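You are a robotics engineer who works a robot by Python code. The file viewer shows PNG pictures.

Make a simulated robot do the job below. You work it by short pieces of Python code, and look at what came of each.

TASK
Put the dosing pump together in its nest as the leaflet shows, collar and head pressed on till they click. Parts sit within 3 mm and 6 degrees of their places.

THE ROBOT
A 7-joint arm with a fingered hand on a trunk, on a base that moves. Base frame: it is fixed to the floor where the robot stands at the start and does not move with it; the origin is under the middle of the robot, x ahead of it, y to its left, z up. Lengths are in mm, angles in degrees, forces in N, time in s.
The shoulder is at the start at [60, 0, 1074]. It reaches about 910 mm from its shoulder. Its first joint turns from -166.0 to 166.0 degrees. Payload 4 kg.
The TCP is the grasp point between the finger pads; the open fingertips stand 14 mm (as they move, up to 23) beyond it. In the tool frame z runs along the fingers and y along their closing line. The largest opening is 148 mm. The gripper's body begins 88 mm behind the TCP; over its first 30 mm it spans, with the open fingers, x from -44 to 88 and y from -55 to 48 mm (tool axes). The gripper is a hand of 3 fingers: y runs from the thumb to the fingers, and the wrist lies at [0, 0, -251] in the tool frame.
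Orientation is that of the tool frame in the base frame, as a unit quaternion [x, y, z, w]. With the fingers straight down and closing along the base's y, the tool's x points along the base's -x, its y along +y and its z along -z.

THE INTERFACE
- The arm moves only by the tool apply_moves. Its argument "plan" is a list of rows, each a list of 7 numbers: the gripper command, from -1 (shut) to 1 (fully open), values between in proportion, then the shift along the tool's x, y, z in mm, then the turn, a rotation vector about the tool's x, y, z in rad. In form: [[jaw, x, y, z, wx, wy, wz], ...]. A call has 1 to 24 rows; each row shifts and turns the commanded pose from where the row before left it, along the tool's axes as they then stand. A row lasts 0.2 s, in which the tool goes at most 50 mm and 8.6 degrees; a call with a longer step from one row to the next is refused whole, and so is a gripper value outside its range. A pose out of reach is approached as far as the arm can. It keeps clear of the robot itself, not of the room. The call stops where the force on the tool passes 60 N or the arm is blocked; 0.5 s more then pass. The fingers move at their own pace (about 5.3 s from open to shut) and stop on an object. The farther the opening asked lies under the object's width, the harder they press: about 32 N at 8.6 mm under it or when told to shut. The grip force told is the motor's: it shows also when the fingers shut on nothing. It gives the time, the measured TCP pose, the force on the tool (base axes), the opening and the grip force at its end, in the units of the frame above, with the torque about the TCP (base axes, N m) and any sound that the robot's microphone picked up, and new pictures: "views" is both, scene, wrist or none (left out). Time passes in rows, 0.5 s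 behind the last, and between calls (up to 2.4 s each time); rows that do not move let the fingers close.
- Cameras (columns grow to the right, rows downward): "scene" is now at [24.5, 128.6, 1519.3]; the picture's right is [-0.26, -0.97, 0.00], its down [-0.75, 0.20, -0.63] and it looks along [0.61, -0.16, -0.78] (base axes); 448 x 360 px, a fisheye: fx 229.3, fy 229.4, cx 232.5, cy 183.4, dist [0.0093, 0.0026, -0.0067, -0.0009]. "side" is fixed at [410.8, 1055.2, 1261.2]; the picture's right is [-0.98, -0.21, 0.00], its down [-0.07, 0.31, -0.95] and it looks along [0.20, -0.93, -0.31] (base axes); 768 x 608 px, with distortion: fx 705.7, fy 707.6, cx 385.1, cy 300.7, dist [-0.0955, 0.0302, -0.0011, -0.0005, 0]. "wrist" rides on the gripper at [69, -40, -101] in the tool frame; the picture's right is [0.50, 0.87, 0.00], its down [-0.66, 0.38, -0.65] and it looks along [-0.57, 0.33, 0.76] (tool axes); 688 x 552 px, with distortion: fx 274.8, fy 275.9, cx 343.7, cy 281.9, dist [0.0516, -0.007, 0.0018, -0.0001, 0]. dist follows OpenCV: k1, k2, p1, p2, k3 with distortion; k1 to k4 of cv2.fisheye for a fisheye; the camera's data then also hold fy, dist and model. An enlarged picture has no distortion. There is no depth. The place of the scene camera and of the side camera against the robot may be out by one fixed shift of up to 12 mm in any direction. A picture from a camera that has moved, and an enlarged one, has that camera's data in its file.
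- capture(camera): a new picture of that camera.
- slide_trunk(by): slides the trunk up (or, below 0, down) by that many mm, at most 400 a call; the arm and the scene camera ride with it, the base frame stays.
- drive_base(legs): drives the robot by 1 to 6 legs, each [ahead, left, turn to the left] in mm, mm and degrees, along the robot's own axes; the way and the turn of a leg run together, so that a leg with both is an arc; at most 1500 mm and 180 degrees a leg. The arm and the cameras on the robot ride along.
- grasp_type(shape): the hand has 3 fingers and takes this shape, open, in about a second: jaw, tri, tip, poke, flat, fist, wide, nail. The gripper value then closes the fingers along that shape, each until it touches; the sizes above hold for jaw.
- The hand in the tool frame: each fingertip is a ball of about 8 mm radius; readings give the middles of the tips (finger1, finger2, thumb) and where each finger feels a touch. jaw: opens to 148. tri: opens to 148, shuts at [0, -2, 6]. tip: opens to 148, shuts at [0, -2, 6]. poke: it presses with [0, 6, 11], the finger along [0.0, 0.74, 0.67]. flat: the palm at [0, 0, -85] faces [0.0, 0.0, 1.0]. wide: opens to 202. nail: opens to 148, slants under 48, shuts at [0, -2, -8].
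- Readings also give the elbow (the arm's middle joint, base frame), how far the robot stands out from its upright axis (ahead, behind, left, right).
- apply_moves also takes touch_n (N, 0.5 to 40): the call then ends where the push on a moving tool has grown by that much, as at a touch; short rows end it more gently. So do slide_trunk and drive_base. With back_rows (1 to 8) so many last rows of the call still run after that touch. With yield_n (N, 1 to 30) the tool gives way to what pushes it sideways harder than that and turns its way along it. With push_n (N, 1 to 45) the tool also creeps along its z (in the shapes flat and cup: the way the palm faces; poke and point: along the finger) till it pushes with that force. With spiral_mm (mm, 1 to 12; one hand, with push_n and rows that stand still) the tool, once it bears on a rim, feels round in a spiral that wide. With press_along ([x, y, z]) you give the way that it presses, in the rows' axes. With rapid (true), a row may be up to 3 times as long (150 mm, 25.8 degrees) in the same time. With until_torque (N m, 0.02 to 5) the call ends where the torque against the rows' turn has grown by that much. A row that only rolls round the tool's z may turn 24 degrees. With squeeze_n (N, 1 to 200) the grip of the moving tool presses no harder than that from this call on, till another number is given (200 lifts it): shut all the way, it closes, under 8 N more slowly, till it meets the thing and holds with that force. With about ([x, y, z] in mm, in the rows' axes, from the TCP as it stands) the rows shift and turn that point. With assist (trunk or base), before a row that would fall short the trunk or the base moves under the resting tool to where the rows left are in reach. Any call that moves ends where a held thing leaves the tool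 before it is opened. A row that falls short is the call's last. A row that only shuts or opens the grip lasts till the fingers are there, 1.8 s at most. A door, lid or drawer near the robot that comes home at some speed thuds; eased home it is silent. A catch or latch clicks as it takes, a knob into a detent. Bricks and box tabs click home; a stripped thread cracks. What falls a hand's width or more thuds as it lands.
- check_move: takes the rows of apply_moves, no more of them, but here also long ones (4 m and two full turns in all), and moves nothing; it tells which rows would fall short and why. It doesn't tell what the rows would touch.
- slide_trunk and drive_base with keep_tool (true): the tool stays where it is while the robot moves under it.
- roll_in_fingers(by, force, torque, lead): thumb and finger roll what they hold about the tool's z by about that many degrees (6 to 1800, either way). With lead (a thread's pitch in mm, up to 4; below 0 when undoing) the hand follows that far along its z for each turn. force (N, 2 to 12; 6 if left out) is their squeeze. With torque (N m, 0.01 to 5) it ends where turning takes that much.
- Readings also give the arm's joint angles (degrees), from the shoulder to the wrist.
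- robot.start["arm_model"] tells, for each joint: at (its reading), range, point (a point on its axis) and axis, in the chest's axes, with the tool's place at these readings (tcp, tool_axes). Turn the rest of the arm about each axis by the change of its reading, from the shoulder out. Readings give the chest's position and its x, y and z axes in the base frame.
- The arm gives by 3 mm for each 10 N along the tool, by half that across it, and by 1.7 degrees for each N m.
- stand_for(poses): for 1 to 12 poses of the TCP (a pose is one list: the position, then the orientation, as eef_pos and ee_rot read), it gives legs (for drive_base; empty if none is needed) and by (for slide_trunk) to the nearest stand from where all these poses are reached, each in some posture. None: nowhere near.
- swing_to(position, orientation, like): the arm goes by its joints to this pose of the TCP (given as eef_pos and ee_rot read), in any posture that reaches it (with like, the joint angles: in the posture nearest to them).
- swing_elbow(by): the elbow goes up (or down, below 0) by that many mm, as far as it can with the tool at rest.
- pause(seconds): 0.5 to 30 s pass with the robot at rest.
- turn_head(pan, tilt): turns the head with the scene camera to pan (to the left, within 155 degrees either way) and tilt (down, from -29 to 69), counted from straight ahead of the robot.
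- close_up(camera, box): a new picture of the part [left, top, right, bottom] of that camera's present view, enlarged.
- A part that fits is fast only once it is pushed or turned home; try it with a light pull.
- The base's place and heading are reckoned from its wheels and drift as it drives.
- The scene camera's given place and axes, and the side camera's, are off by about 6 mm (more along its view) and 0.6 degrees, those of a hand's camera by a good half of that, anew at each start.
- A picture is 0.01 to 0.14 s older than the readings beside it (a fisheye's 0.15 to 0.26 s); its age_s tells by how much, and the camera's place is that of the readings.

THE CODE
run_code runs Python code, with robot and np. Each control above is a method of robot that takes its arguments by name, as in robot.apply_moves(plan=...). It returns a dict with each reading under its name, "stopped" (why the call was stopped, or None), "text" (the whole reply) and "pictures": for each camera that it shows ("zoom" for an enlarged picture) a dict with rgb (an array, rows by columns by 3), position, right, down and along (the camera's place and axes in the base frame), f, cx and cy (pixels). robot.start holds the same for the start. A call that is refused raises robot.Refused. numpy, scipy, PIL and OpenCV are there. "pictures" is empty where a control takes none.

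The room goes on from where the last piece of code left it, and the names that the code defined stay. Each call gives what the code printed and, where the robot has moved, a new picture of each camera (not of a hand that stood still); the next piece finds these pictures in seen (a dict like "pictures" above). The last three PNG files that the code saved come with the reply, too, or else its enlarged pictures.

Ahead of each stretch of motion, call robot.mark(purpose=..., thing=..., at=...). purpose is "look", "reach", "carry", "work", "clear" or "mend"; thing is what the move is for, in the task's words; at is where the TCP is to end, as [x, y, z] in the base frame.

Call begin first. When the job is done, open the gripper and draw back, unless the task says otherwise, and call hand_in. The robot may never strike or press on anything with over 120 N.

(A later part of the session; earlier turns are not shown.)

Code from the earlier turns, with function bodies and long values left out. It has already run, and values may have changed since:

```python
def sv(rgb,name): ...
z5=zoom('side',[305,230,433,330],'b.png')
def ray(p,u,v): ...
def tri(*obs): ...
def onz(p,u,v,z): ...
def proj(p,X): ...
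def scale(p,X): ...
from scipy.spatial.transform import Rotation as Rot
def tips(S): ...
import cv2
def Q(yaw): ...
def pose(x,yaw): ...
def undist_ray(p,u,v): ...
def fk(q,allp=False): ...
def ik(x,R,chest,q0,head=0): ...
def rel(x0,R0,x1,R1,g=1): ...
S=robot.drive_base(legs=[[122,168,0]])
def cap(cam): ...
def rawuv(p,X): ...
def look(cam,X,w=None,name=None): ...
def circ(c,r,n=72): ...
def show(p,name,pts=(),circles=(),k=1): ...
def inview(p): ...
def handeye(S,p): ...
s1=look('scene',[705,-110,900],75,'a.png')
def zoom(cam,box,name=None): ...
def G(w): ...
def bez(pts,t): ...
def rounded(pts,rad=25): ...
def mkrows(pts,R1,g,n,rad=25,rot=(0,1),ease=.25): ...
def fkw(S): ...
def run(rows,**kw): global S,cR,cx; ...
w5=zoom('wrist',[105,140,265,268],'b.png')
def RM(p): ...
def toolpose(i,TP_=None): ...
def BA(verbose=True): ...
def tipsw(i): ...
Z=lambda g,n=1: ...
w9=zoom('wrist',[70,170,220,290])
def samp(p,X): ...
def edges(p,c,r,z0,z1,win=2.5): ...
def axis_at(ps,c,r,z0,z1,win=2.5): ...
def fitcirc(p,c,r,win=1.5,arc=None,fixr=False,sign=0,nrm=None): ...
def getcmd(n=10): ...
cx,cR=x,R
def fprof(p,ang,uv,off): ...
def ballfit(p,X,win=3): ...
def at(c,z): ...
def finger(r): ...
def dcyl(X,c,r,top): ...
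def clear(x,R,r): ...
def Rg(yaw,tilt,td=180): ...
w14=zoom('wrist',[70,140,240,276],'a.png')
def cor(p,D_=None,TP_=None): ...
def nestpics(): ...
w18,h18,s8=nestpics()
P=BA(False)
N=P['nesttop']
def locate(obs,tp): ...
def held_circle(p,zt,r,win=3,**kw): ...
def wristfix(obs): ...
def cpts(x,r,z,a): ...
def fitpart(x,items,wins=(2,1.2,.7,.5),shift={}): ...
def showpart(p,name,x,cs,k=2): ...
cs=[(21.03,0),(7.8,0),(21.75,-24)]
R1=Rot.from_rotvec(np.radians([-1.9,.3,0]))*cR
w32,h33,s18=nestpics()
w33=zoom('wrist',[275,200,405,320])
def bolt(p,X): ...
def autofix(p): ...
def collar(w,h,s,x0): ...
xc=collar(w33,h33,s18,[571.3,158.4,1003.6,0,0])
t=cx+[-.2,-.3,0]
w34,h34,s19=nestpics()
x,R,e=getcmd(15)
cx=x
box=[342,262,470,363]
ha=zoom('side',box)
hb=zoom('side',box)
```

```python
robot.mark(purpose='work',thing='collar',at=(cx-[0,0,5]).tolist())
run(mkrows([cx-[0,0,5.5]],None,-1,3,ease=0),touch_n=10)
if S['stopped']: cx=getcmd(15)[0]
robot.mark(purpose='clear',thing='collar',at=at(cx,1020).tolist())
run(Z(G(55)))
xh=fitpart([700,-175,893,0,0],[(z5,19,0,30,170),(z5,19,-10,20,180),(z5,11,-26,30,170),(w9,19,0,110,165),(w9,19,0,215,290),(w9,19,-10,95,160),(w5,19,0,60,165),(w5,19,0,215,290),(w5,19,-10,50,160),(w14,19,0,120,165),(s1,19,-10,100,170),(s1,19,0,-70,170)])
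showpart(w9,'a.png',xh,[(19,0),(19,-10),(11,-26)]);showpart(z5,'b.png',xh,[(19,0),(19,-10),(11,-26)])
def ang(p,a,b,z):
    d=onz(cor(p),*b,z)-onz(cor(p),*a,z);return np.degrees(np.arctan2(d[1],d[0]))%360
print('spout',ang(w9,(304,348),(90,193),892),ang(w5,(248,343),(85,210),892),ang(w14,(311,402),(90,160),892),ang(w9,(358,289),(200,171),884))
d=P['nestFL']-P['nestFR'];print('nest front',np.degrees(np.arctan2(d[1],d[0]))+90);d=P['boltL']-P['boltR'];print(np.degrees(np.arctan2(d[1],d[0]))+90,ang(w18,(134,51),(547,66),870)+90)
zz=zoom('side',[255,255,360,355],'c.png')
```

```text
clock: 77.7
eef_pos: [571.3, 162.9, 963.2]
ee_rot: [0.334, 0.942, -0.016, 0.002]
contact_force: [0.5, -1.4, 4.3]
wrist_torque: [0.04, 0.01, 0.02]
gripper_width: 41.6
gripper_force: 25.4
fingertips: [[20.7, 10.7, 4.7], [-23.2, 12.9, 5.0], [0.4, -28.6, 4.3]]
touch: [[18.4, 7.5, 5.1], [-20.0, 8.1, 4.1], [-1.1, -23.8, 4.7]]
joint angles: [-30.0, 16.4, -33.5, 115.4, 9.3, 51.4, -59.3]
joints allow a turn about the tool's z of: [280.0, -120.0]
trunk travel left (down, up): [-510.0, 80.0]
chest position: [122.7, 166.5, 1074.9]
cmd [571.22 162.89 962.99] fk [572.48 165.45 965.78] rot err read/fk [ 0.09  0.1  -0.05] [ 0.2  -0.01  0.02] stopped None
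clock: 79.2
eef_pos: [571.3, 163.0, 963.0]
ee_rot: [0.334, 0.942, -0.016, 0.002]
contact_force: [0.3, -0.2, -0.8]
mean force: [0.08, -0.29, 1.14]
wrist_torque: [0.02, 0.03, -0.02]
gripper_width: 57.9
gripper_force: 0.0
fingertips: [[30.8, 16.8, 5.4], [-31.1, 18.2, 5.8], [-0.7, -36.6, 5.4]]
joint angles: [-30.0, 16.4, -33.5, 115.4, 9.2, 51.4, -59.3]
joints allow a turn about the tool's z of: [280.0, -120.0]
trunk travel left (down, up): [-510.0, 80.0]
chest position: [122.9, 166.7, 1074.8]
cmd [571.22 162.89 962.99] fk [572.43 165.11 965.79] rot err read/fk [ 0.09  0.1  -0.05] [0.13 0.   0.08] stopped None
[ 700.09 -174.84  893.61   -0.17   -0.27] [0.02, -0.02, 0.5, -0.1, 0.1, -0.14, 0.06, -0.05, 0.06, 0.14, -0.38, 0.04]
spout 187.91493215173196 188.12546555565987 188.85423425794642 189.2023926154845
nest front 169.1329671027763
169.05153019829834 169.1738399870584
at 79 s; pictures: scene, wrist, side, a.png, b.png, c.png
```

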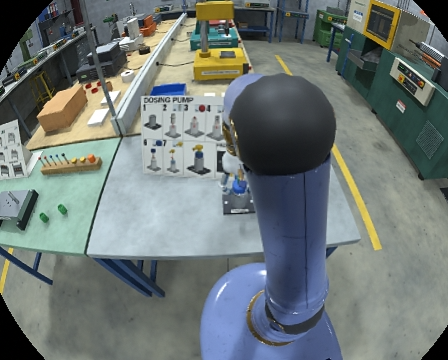

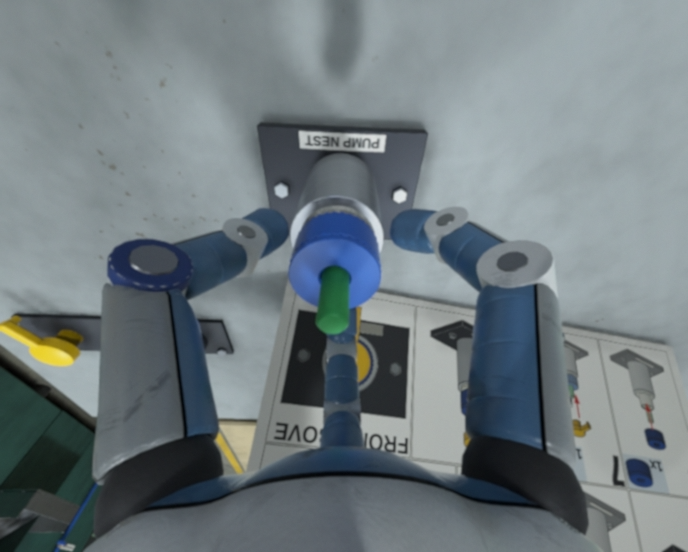

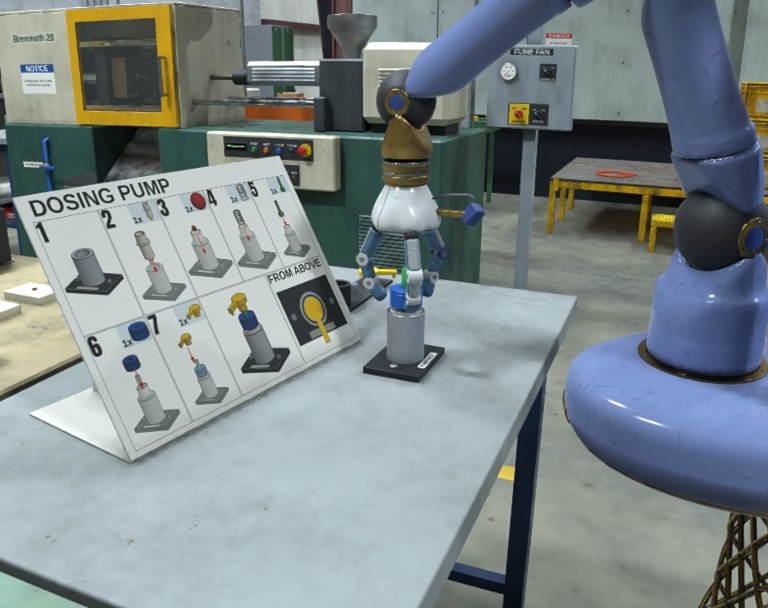

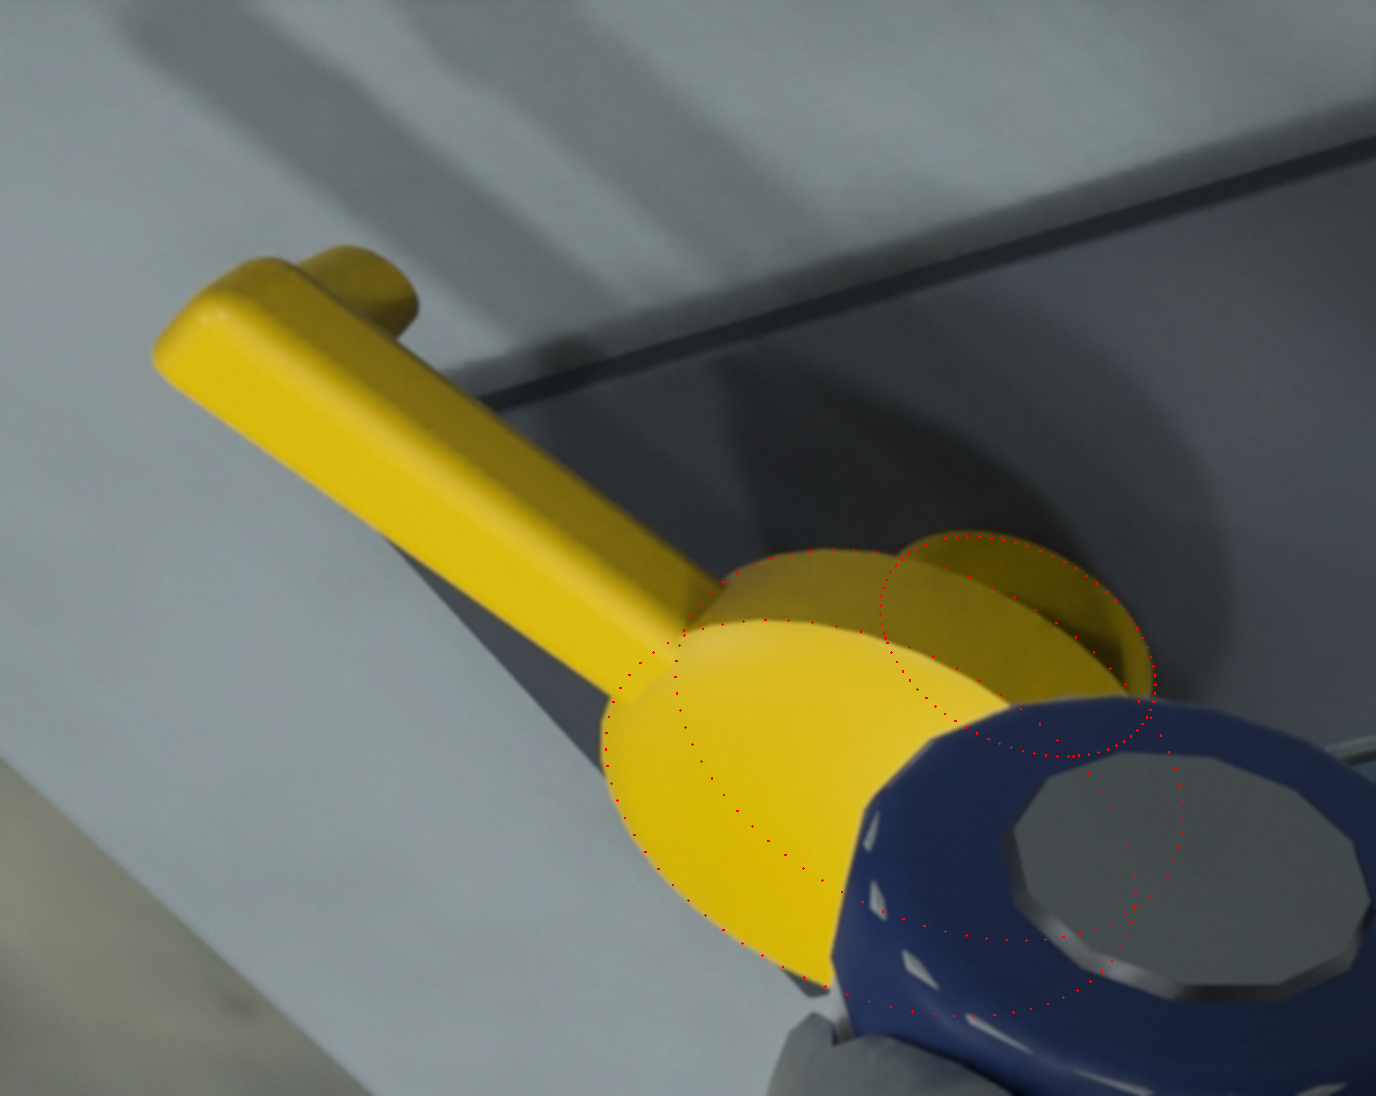

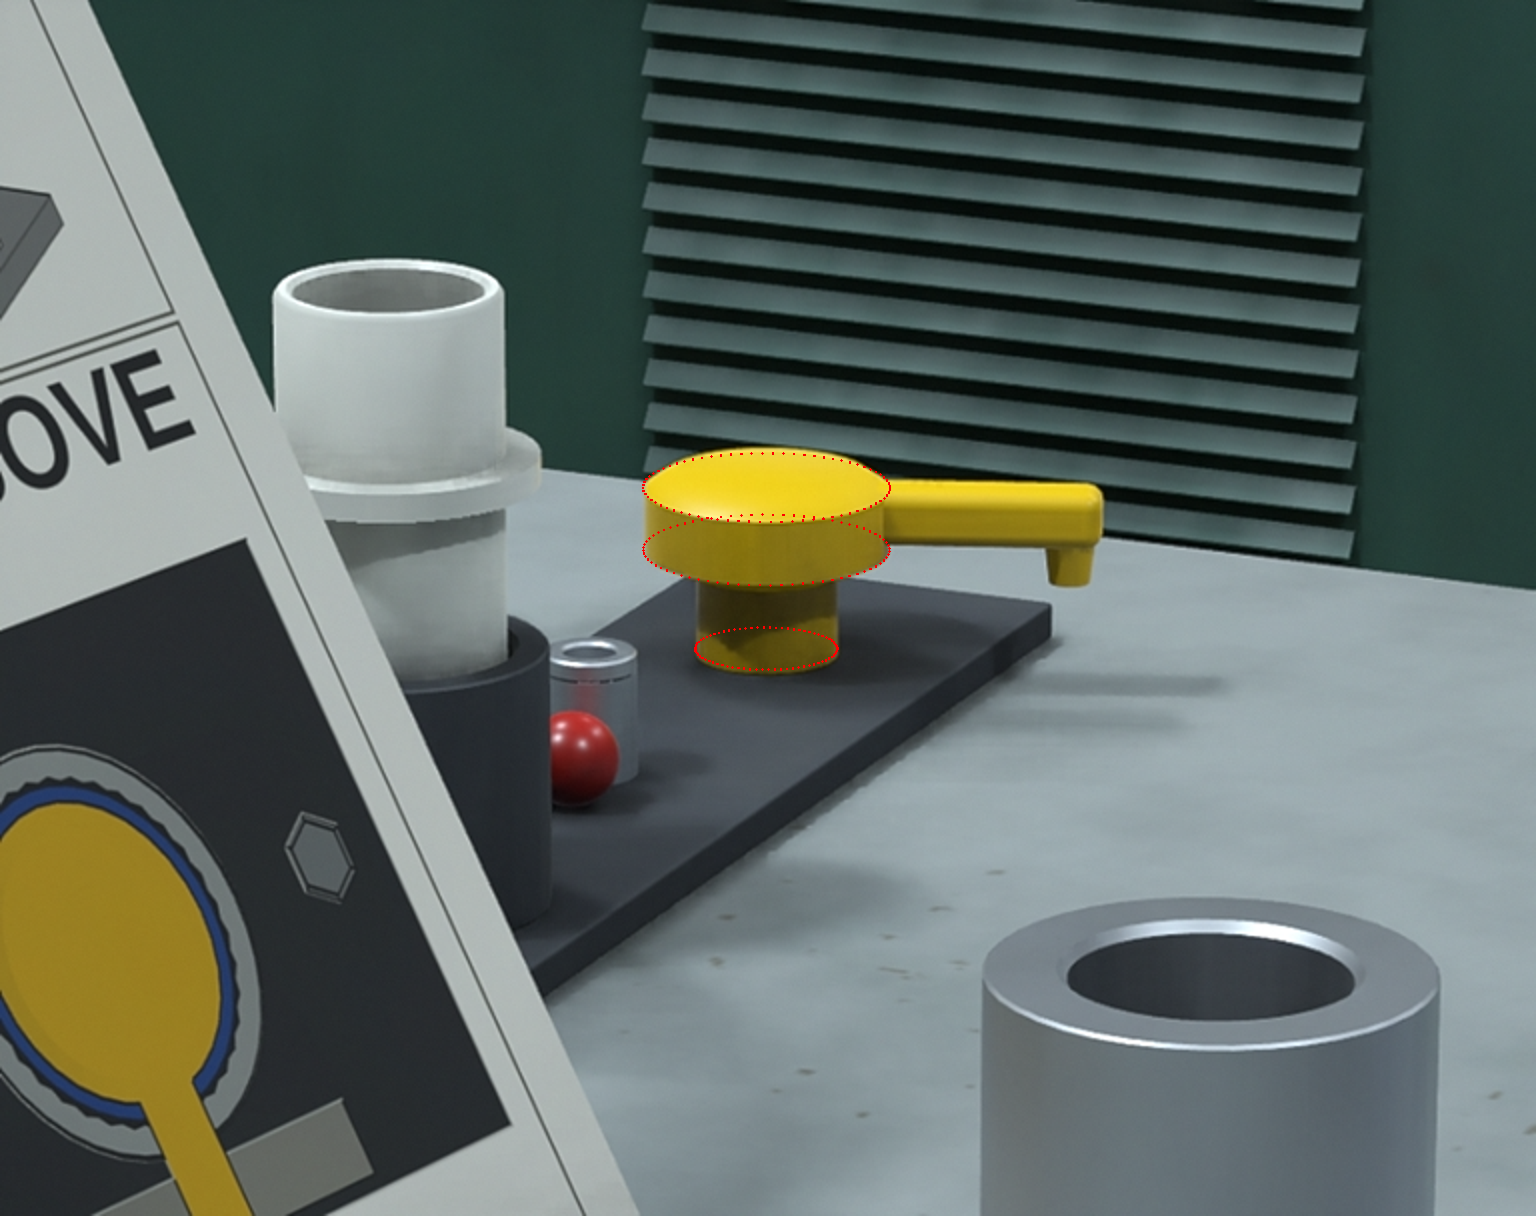

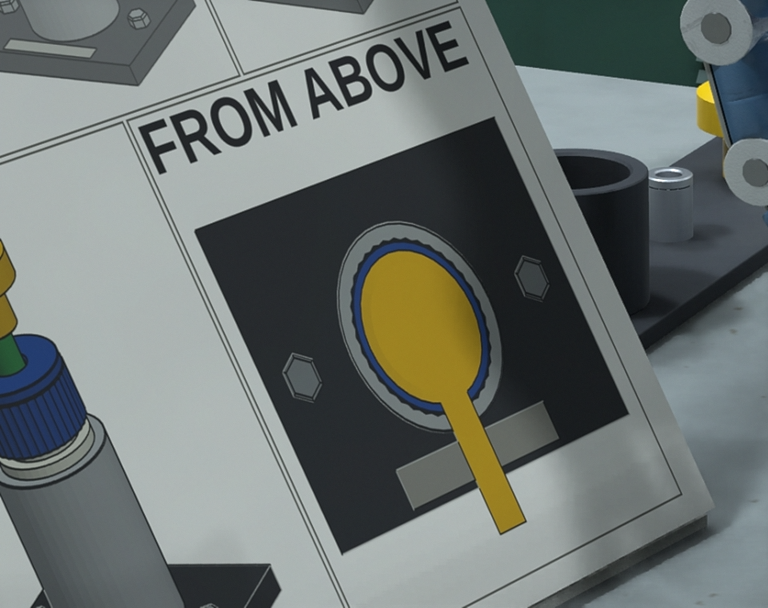

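```python
HD=xh[:3].copy()
t=at(HD,917)+[.3,-.5,0]
robot.mark(purpose='reach',thing='head',at=at(HD,895).tolist())
rows=mkrows([at(cx,1020),[600,60,1018],at(t,965),t],Q(-21),G(55),20,rad=[28,50,32],rot=(.1,.85),ease=.3)
print(robot.check_move(plan=rows)['text']);run(rows)
w35=zoom('wrist',[235,100,455,335],'a.png');h35=look('side',at(t,895),128,'b.png');print(proj(cor(h35),tips(S)))
h36=look('side',[570,158,965],128);s20=look('scene',[570,158,965],75,'c.png')
for a in[(26,880,895),(21.7,950,962),(6.5,976,985),(6.5,986,994)]: axis_at([h36,s20],N,*a,win=3)
fitpart([571.5,158.4,970.5,0,0],[(h36,21.75,-24,15,185),(h36,21.2,0,310,365),(h36,21.2,0,195,250),(s20,21.03,0,40,320),(s20,21.75,-24,100,260)])
```

```text
every row is in reach
fingertips at the last pose, as now bent (base frame): [[677.0, -148.0, 911.0], [736.0, -170.0, 911.0], [687.0, -210.0, 912.0]]
clock: 83.6
eef_pos: [700.5, -174.8, 916.8]
ee_rot: [0.184, 0.983, 0.0, 0.0]
contact_force: [0.0, 0.4, -0.2]
wrist_torque: [0.01, -0.02, 0.04]
gripper_width: 57.5
gripper_force: 0.0
fingertips: [[30.9, 17.8, 5.4], [-31.1, 18.2, 5.8], [0.4, -35.7, 5.1]]
joint angles: [22.3, 58.5, -26.1, 51.3, 22.9, 74.3, -112.1]
joints allow a turn about the tool's z of: [300.0, -70.0]
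trunk travel left (down, up): [-510.0, 80.0]
chest position: [122.9, 166.5, 1074.6]
cmd [ 700.39 -175.34  917.  ] fk [ 702.14 -172.13  917.93] rot err read/fk [-0.   0.  -0.2] [-0.01  0.03 -0.09] stopped None
[[433.36 281.75]
 [265.19 253.02]
 [446.66 228.32]]
z 880-895 [571.55 158.04] off [0.12 0.3 ] dia [51.76 52.12]
z 950-962 [571.47 158.34] off [0.14 0.04] dia [43.52 43.48]
z 976-985 [571.41 158.7 ] off [ 0.14 -0.28] dia [12.8  12.76]
z 986-994 [571.39 158.81] off [ 0.14 -0.38] dia [13.04 12.88]
[571.27 158.43 970.35   0.22  -1.53] [-0.2, -0.58, -0.08, -0.01, -0.05]
at 84 s; pictures: scene, wrist, side, a.png, b.png, c.png
```

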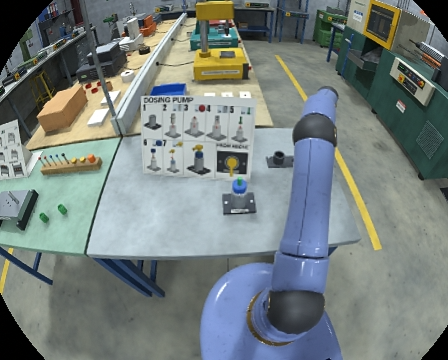

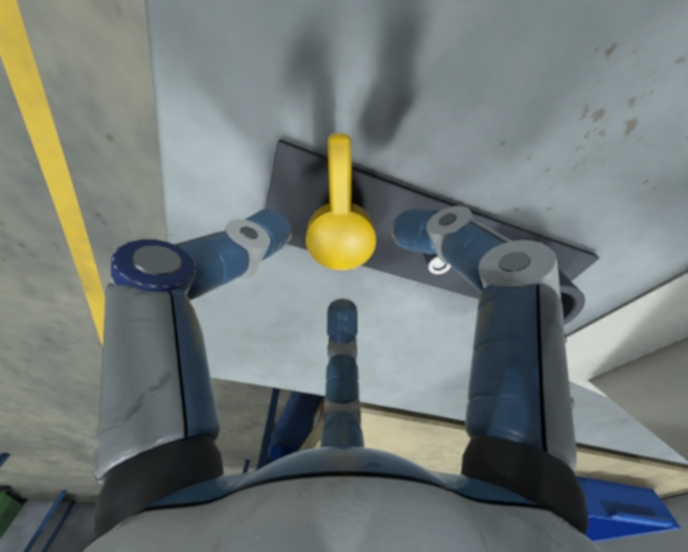

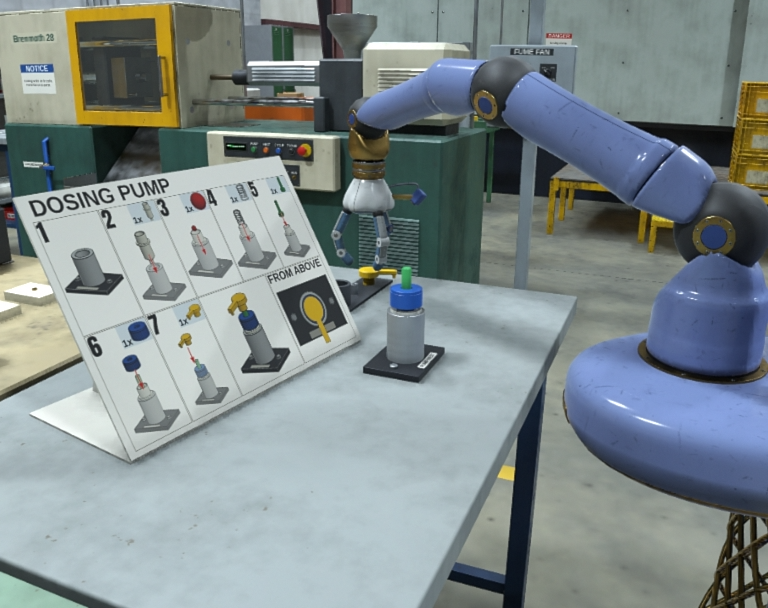

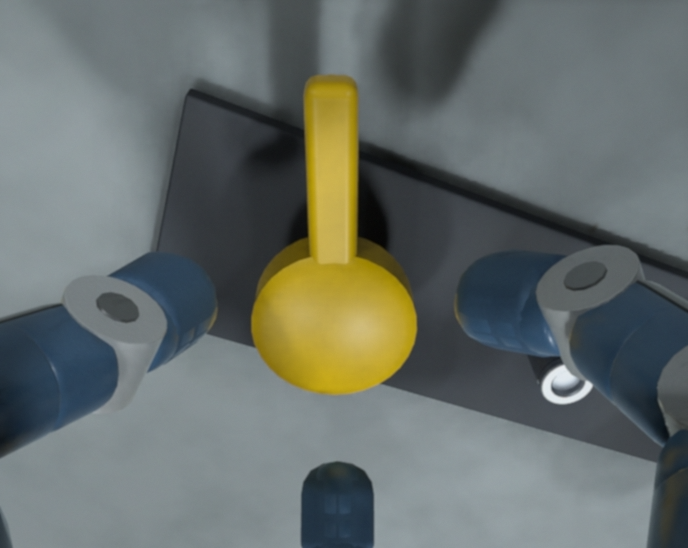

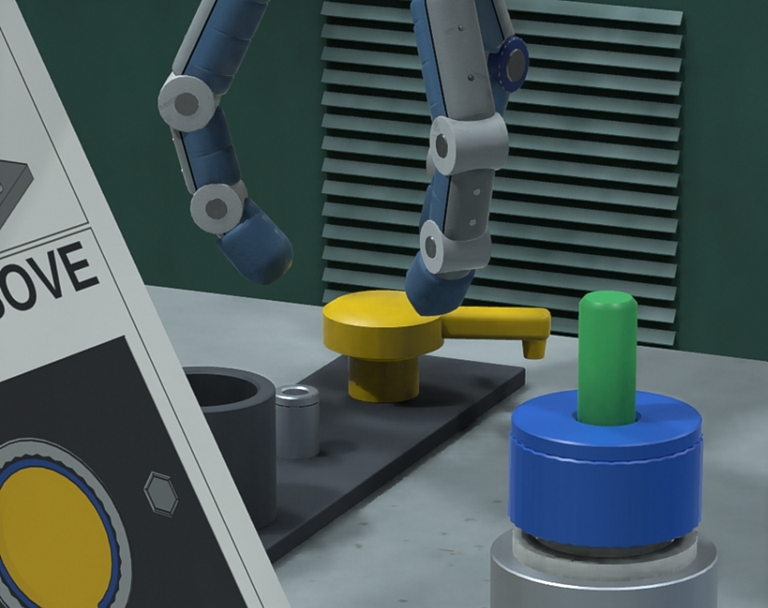

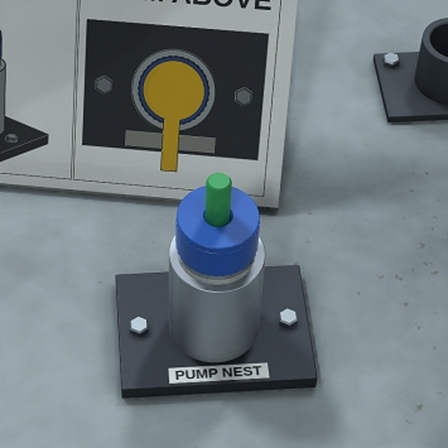

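```python
f=fitcirc(w35,HD,19,2,arc=(-130,150));print(f)
x=locate([(w35,*f[3],HD),(w35,186,94,P['trayFR'])],[(h35,434,287,0),(h35,263,257,1)])
print(fitcirc(w35,HD,19,2,arc=(-130,150)))
d=at(HD,894.6)-x;print(d);assert np.abs(d[:2]).max()<3
t=cx+d
run(mkrows([at(t,cx[2]-8),t],None,G(48),5,rad=5))
w36=zoom('wrist',[235,100,455,335],'a.png');h37=look('side',at(t,895),128,'b.png')
print(held_circle(w36,[0,0,1],19,2,arc=(-130,150)))
```

```text
(array([ 700.56, -175.62,  893.61]), np.float64(18.894723302861852), 0.0748018083503883, array([333.88, 329.34]))
tool [ 700.15 -173.92  916.02] cmd [ 700.39 -175.34  917.  ]
(array([ 699.7 , -174.82,  893.61]), np.float64(18.7775145122515), 0.07735930782230405, array([333.88, 329.34]))
[ -0.05  -0.92 -21.42]
clock: 85.1
eef_pos: [700.3, -176.7, 896.0]
ee_rot: [0.184, 0.983, 0.0, 0.001]
contact_force: [-0.1, 0.7, 1.0]
wrist_torque: [0.02, -0.02, 0.03]
gripper_width: 48.7
gripper_force: 0.0
fingertips: [[27.6, 15.4, 7.2], [-28.1, 16.2, 6.0], [0.3, -32.0, 6.3]]
joint angles: [21.5, 60.1, -27.9, 52.6, 25.2, 72.1, -113.3]
joints allow a turn about the tool's z of: [300.0, -70.0]
trunk travel left (down, up): [-510.0, 80.0]
chest position: [123.0, 166.6, 1074.9]
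cmd [ 700.34 -176.26  895.58] fk [ 701.89 -173.64  897.6 ] rot err read/fk [-0.02 -0.11 -0.2 ] [-0.07 -0.06 -0.18] stopped None
(array([-1.26,  1.31,  3.73]), 0.04420979820421245)
at 85 s; pictures: scene, wrist, side, a.png, b.png
```

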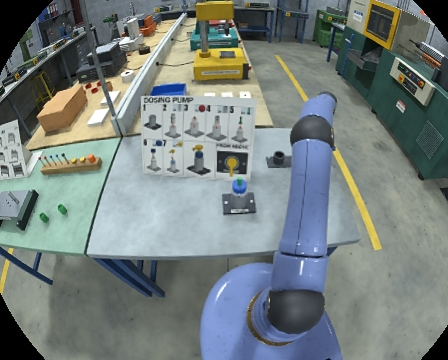

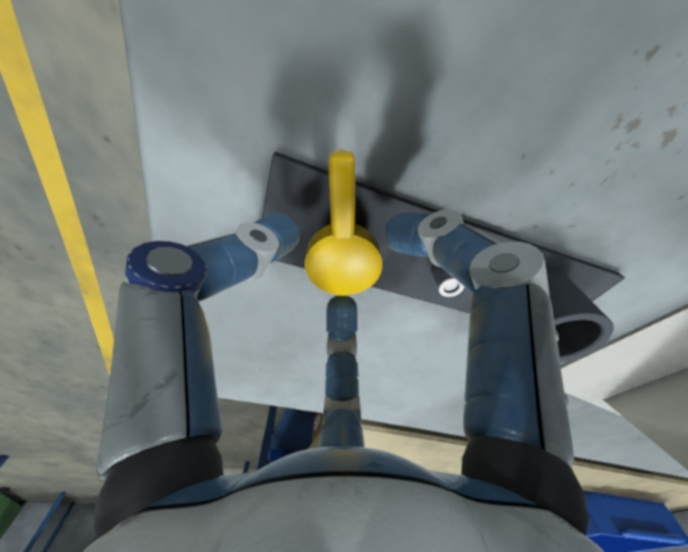

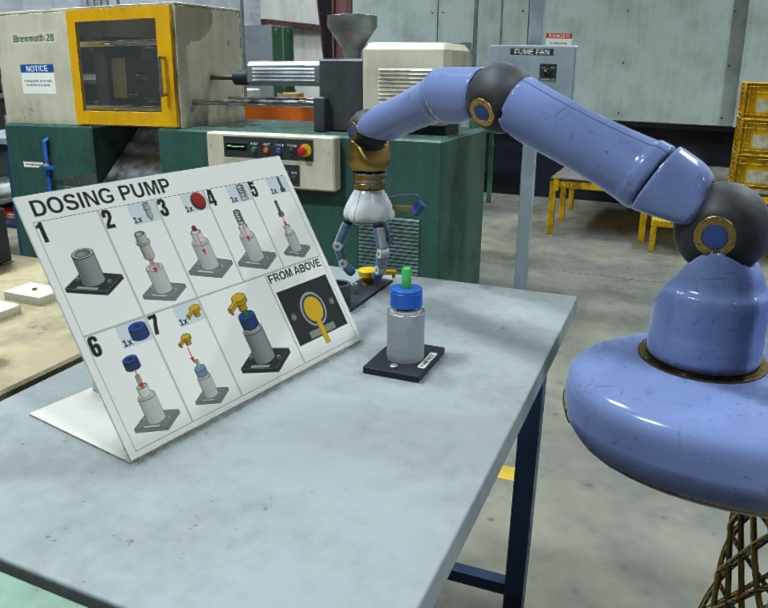

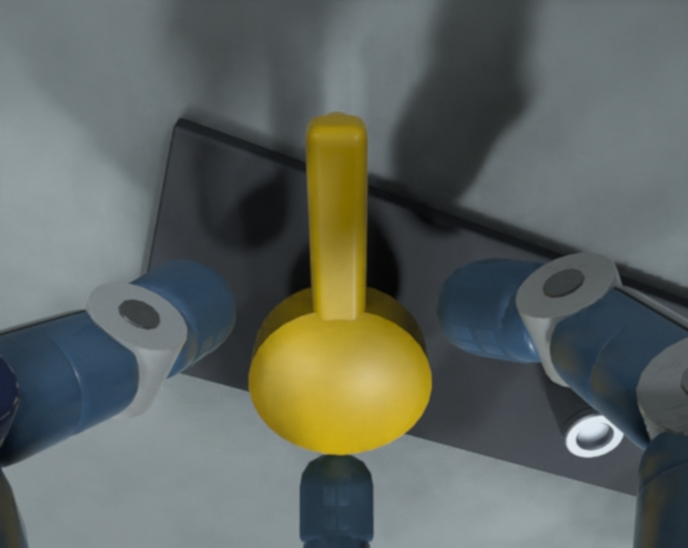

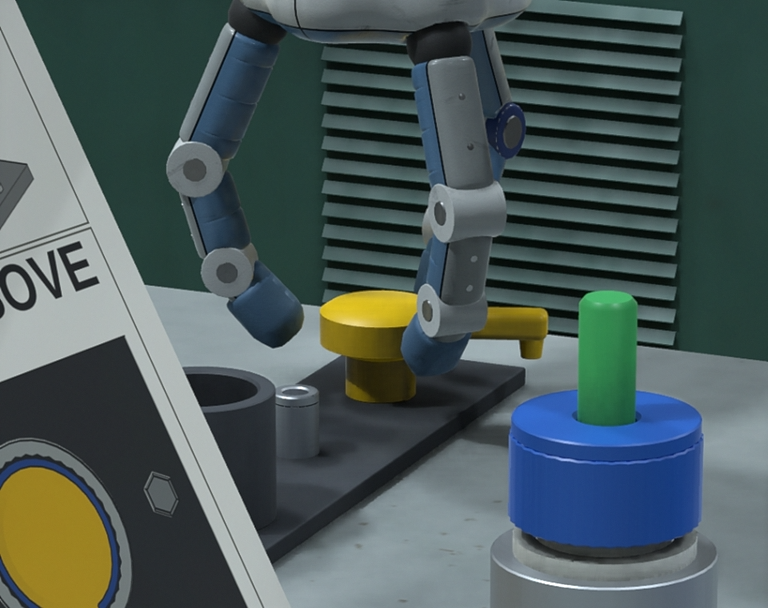

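```python
run(mkrows([cx+[.8,.4,-2.5]],None,G(48),1,ease=0)+Z(-1,2),squeeze_n=22)
w37=zoom('wrist',[235,100,455,335],'a.png');h38=look('side',at(t,895),128,'b.png')
off,e=held_circle(w37,[0,0,0],18.8,2,arc=(-130,150));print(off,e)
```

```text
clock: 86.6
eef_pos: [701.2, -174.9, 892.4]
ee_rot: [0.184, 0.983, 0.0, 0.001]
contact_force: [-0.4, 0.5, -0.7]
mean force: [-0.24, -0.01, 0.37]
wrist_torque: [0.0, -0.01, 0.02]
gripper_width: 34.1
gripper_force: 15.6
fingertips: [[19.8, 10.9, 4.6], [-21.4, 12.1, 6.4], [0.4, -25.6, 4.7]]
touch: [[15.1, 9.3, 4.8], [-16.8, 8.6, 6.3], [0.1, -19.5, 4.9]]
joint angles: [21.3, 60.3, -27.8, 52.9, 25.3, 71.7, -113.3]
joints allow a turn about the tool's z of: [300.0, -70.0]
trunk travel left (down, up): [-510.0, 80.0]
chest position: [123.0, 166.6, 1074.9]
cmd [ 701.14 -175.86  893.08] fk [ 702.74 -171.43  893.78] rot err read/fk [-0.02 -0.11 -0.2 ] [ 0.04 -0.03 -0.08] stopped None
[-0.65 -0.93 -1.72] 0.08331394364151024
at 87 s; pictures: scene, wrist, side, a.png, b.png
```

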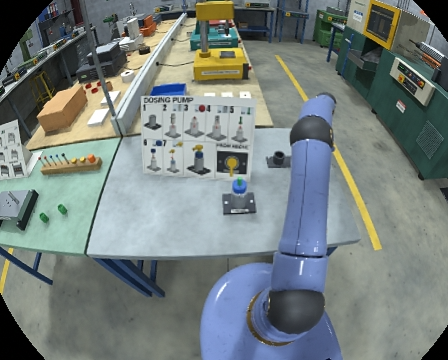

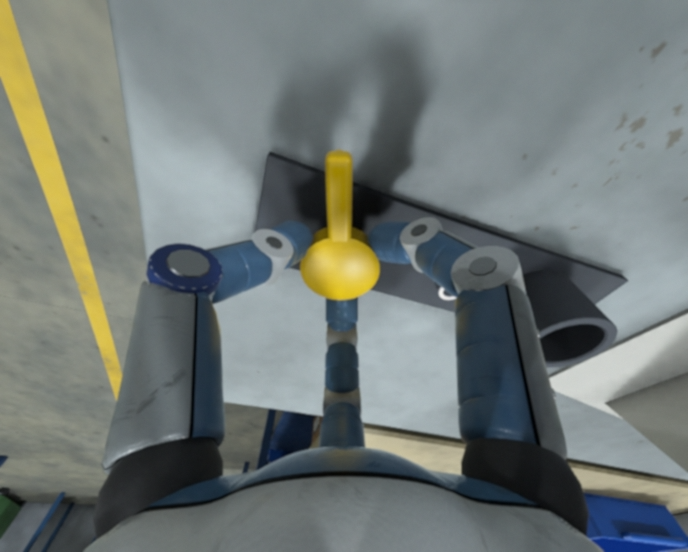

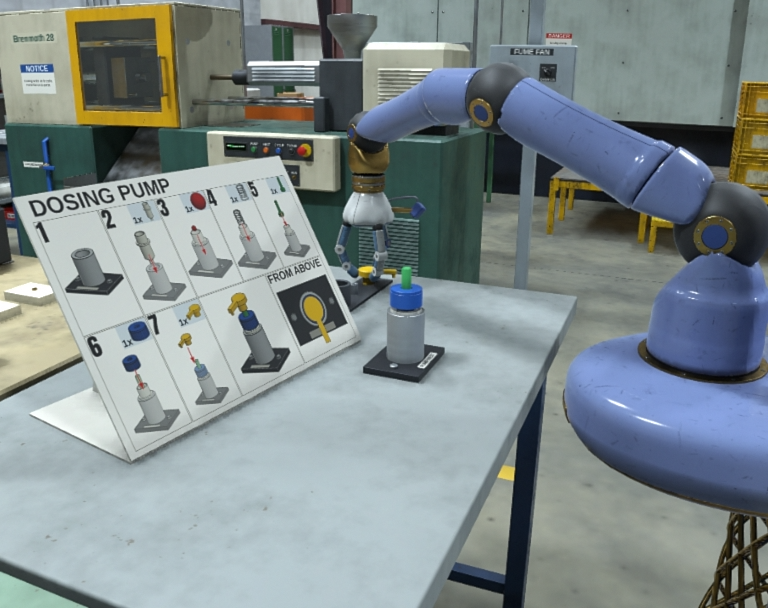

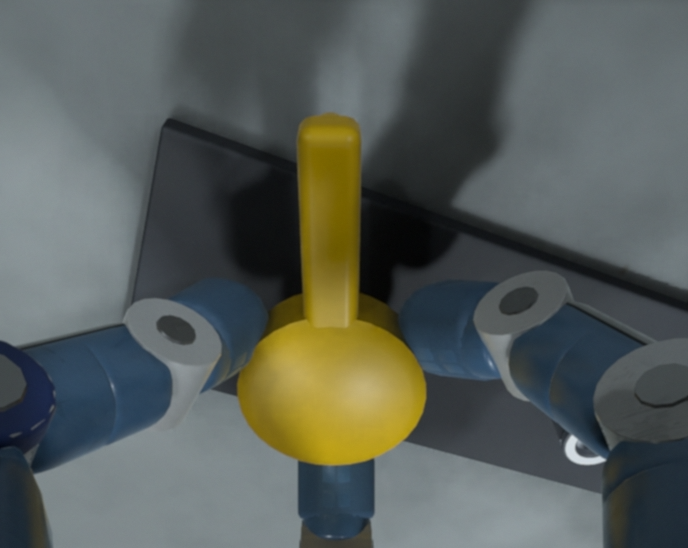

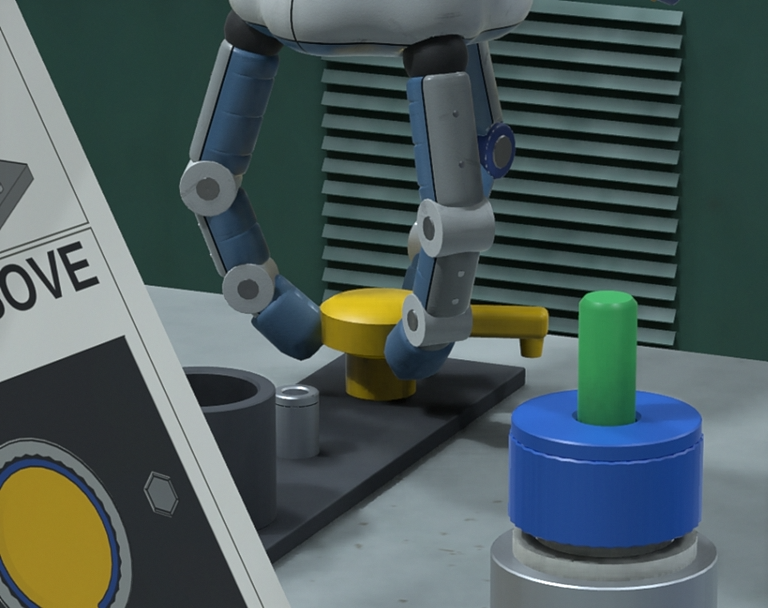

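```python
R1=Q(-40.4);t=at(np.array([571.0,159.5,0])-R1.apply(off),1027)
robot.mark(purpose='carry',thing='head',at=at(t,1007).tolist())
run(mkrows([at(cx,965),[600,70,1046],at(t,1045),t],R1,-1,21,rad=[42,55,13],rot=(.08,.85),ease=.3))
w38,h39,s21=nestpics();h40=look('side',[565,158,1000],128,'b.png')
autofix(w38)
def head(w,h,s,x0):
    return fitpart(x0,[(w,18.8,0,-150,140),(h,18.8,-10,20,70),(h,18.8,0,20,70),(h,11,-26.3,20,180),(s,18.8,0,0,140)])
xh=head(w38,h40,s21,[571.3,158.5,1028,0,0])
hs=[(18.8,0),(18.8,-10),(11,-26.3)];showpart(w38,'a.png',xh,hs);showpart(h40,'b.png',xh,hs);showpart(s21,'c.png',xh,hs,3)
print(edges(h40,N,6.5,984,994),edges(h40,N,11,1002,1006))
```

```text
clock: 91.1
eef_pos: [571.7, 161.5, 1028.6]
ee_rot: [0.346, 0.938, 0.001, 0.0]
contact_force: [-0.4, -0.4, -0.2]
wrist_torque: [-0.02, 0.0, -0.03]
gripper_width: 33.7
gripper_force: 15.8
fingertips: [[19.8, 10.9, 4.6], [-21.4, 12.1, 6.4], [0.4, -25.6, 4.7]]
touch: [[14.7, 9.1, 4.6], [-17.0, 9.1, 5.6], [-0.5, -20.2, 4.6]]
joint angles: [-27.7, 10.1, -31.4, 109.9, 6.0, 61.6, -55.8]
joints allow a turn about the tool's z of: [280.0, -120.0]
trunk travel left (down, up): [-510.0, 80.0]
chest position: [122.9, 166.7, 1074.8]
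cmd [ 571.11  160.63 1027.  ] fk [ 572.36  163.62 1029.24] rot err read/fk [ 0.11 -0.04 -0.1 ] [0.04 0.01 0.03] stopped None
tool [ 571.5   161.24 1027.44] [-0.2  -0.26 -1.16 -0.01  0.    0.02] 0.4188266899171659
tool [ 571.65  161.45 1027.62] [-0.05 -0.05 -0.98 -0.06  0.05  0.  ] 1.224423521359961
[ 572.04  159.88 1028.09    0.97   -1.85] [0.11, -0.06, -0.05, 0.15, -0.11]
(array([-0.99, -0.17]), np.float64(0.08000000000000229), np.float64(12.96)) (array([-0.99, -0.17]), np.float64(-0.1999999999999984), np.float64(22.04))
at 91 s; pictures: scene, wrist, side, a.png, b.png, c.png
```

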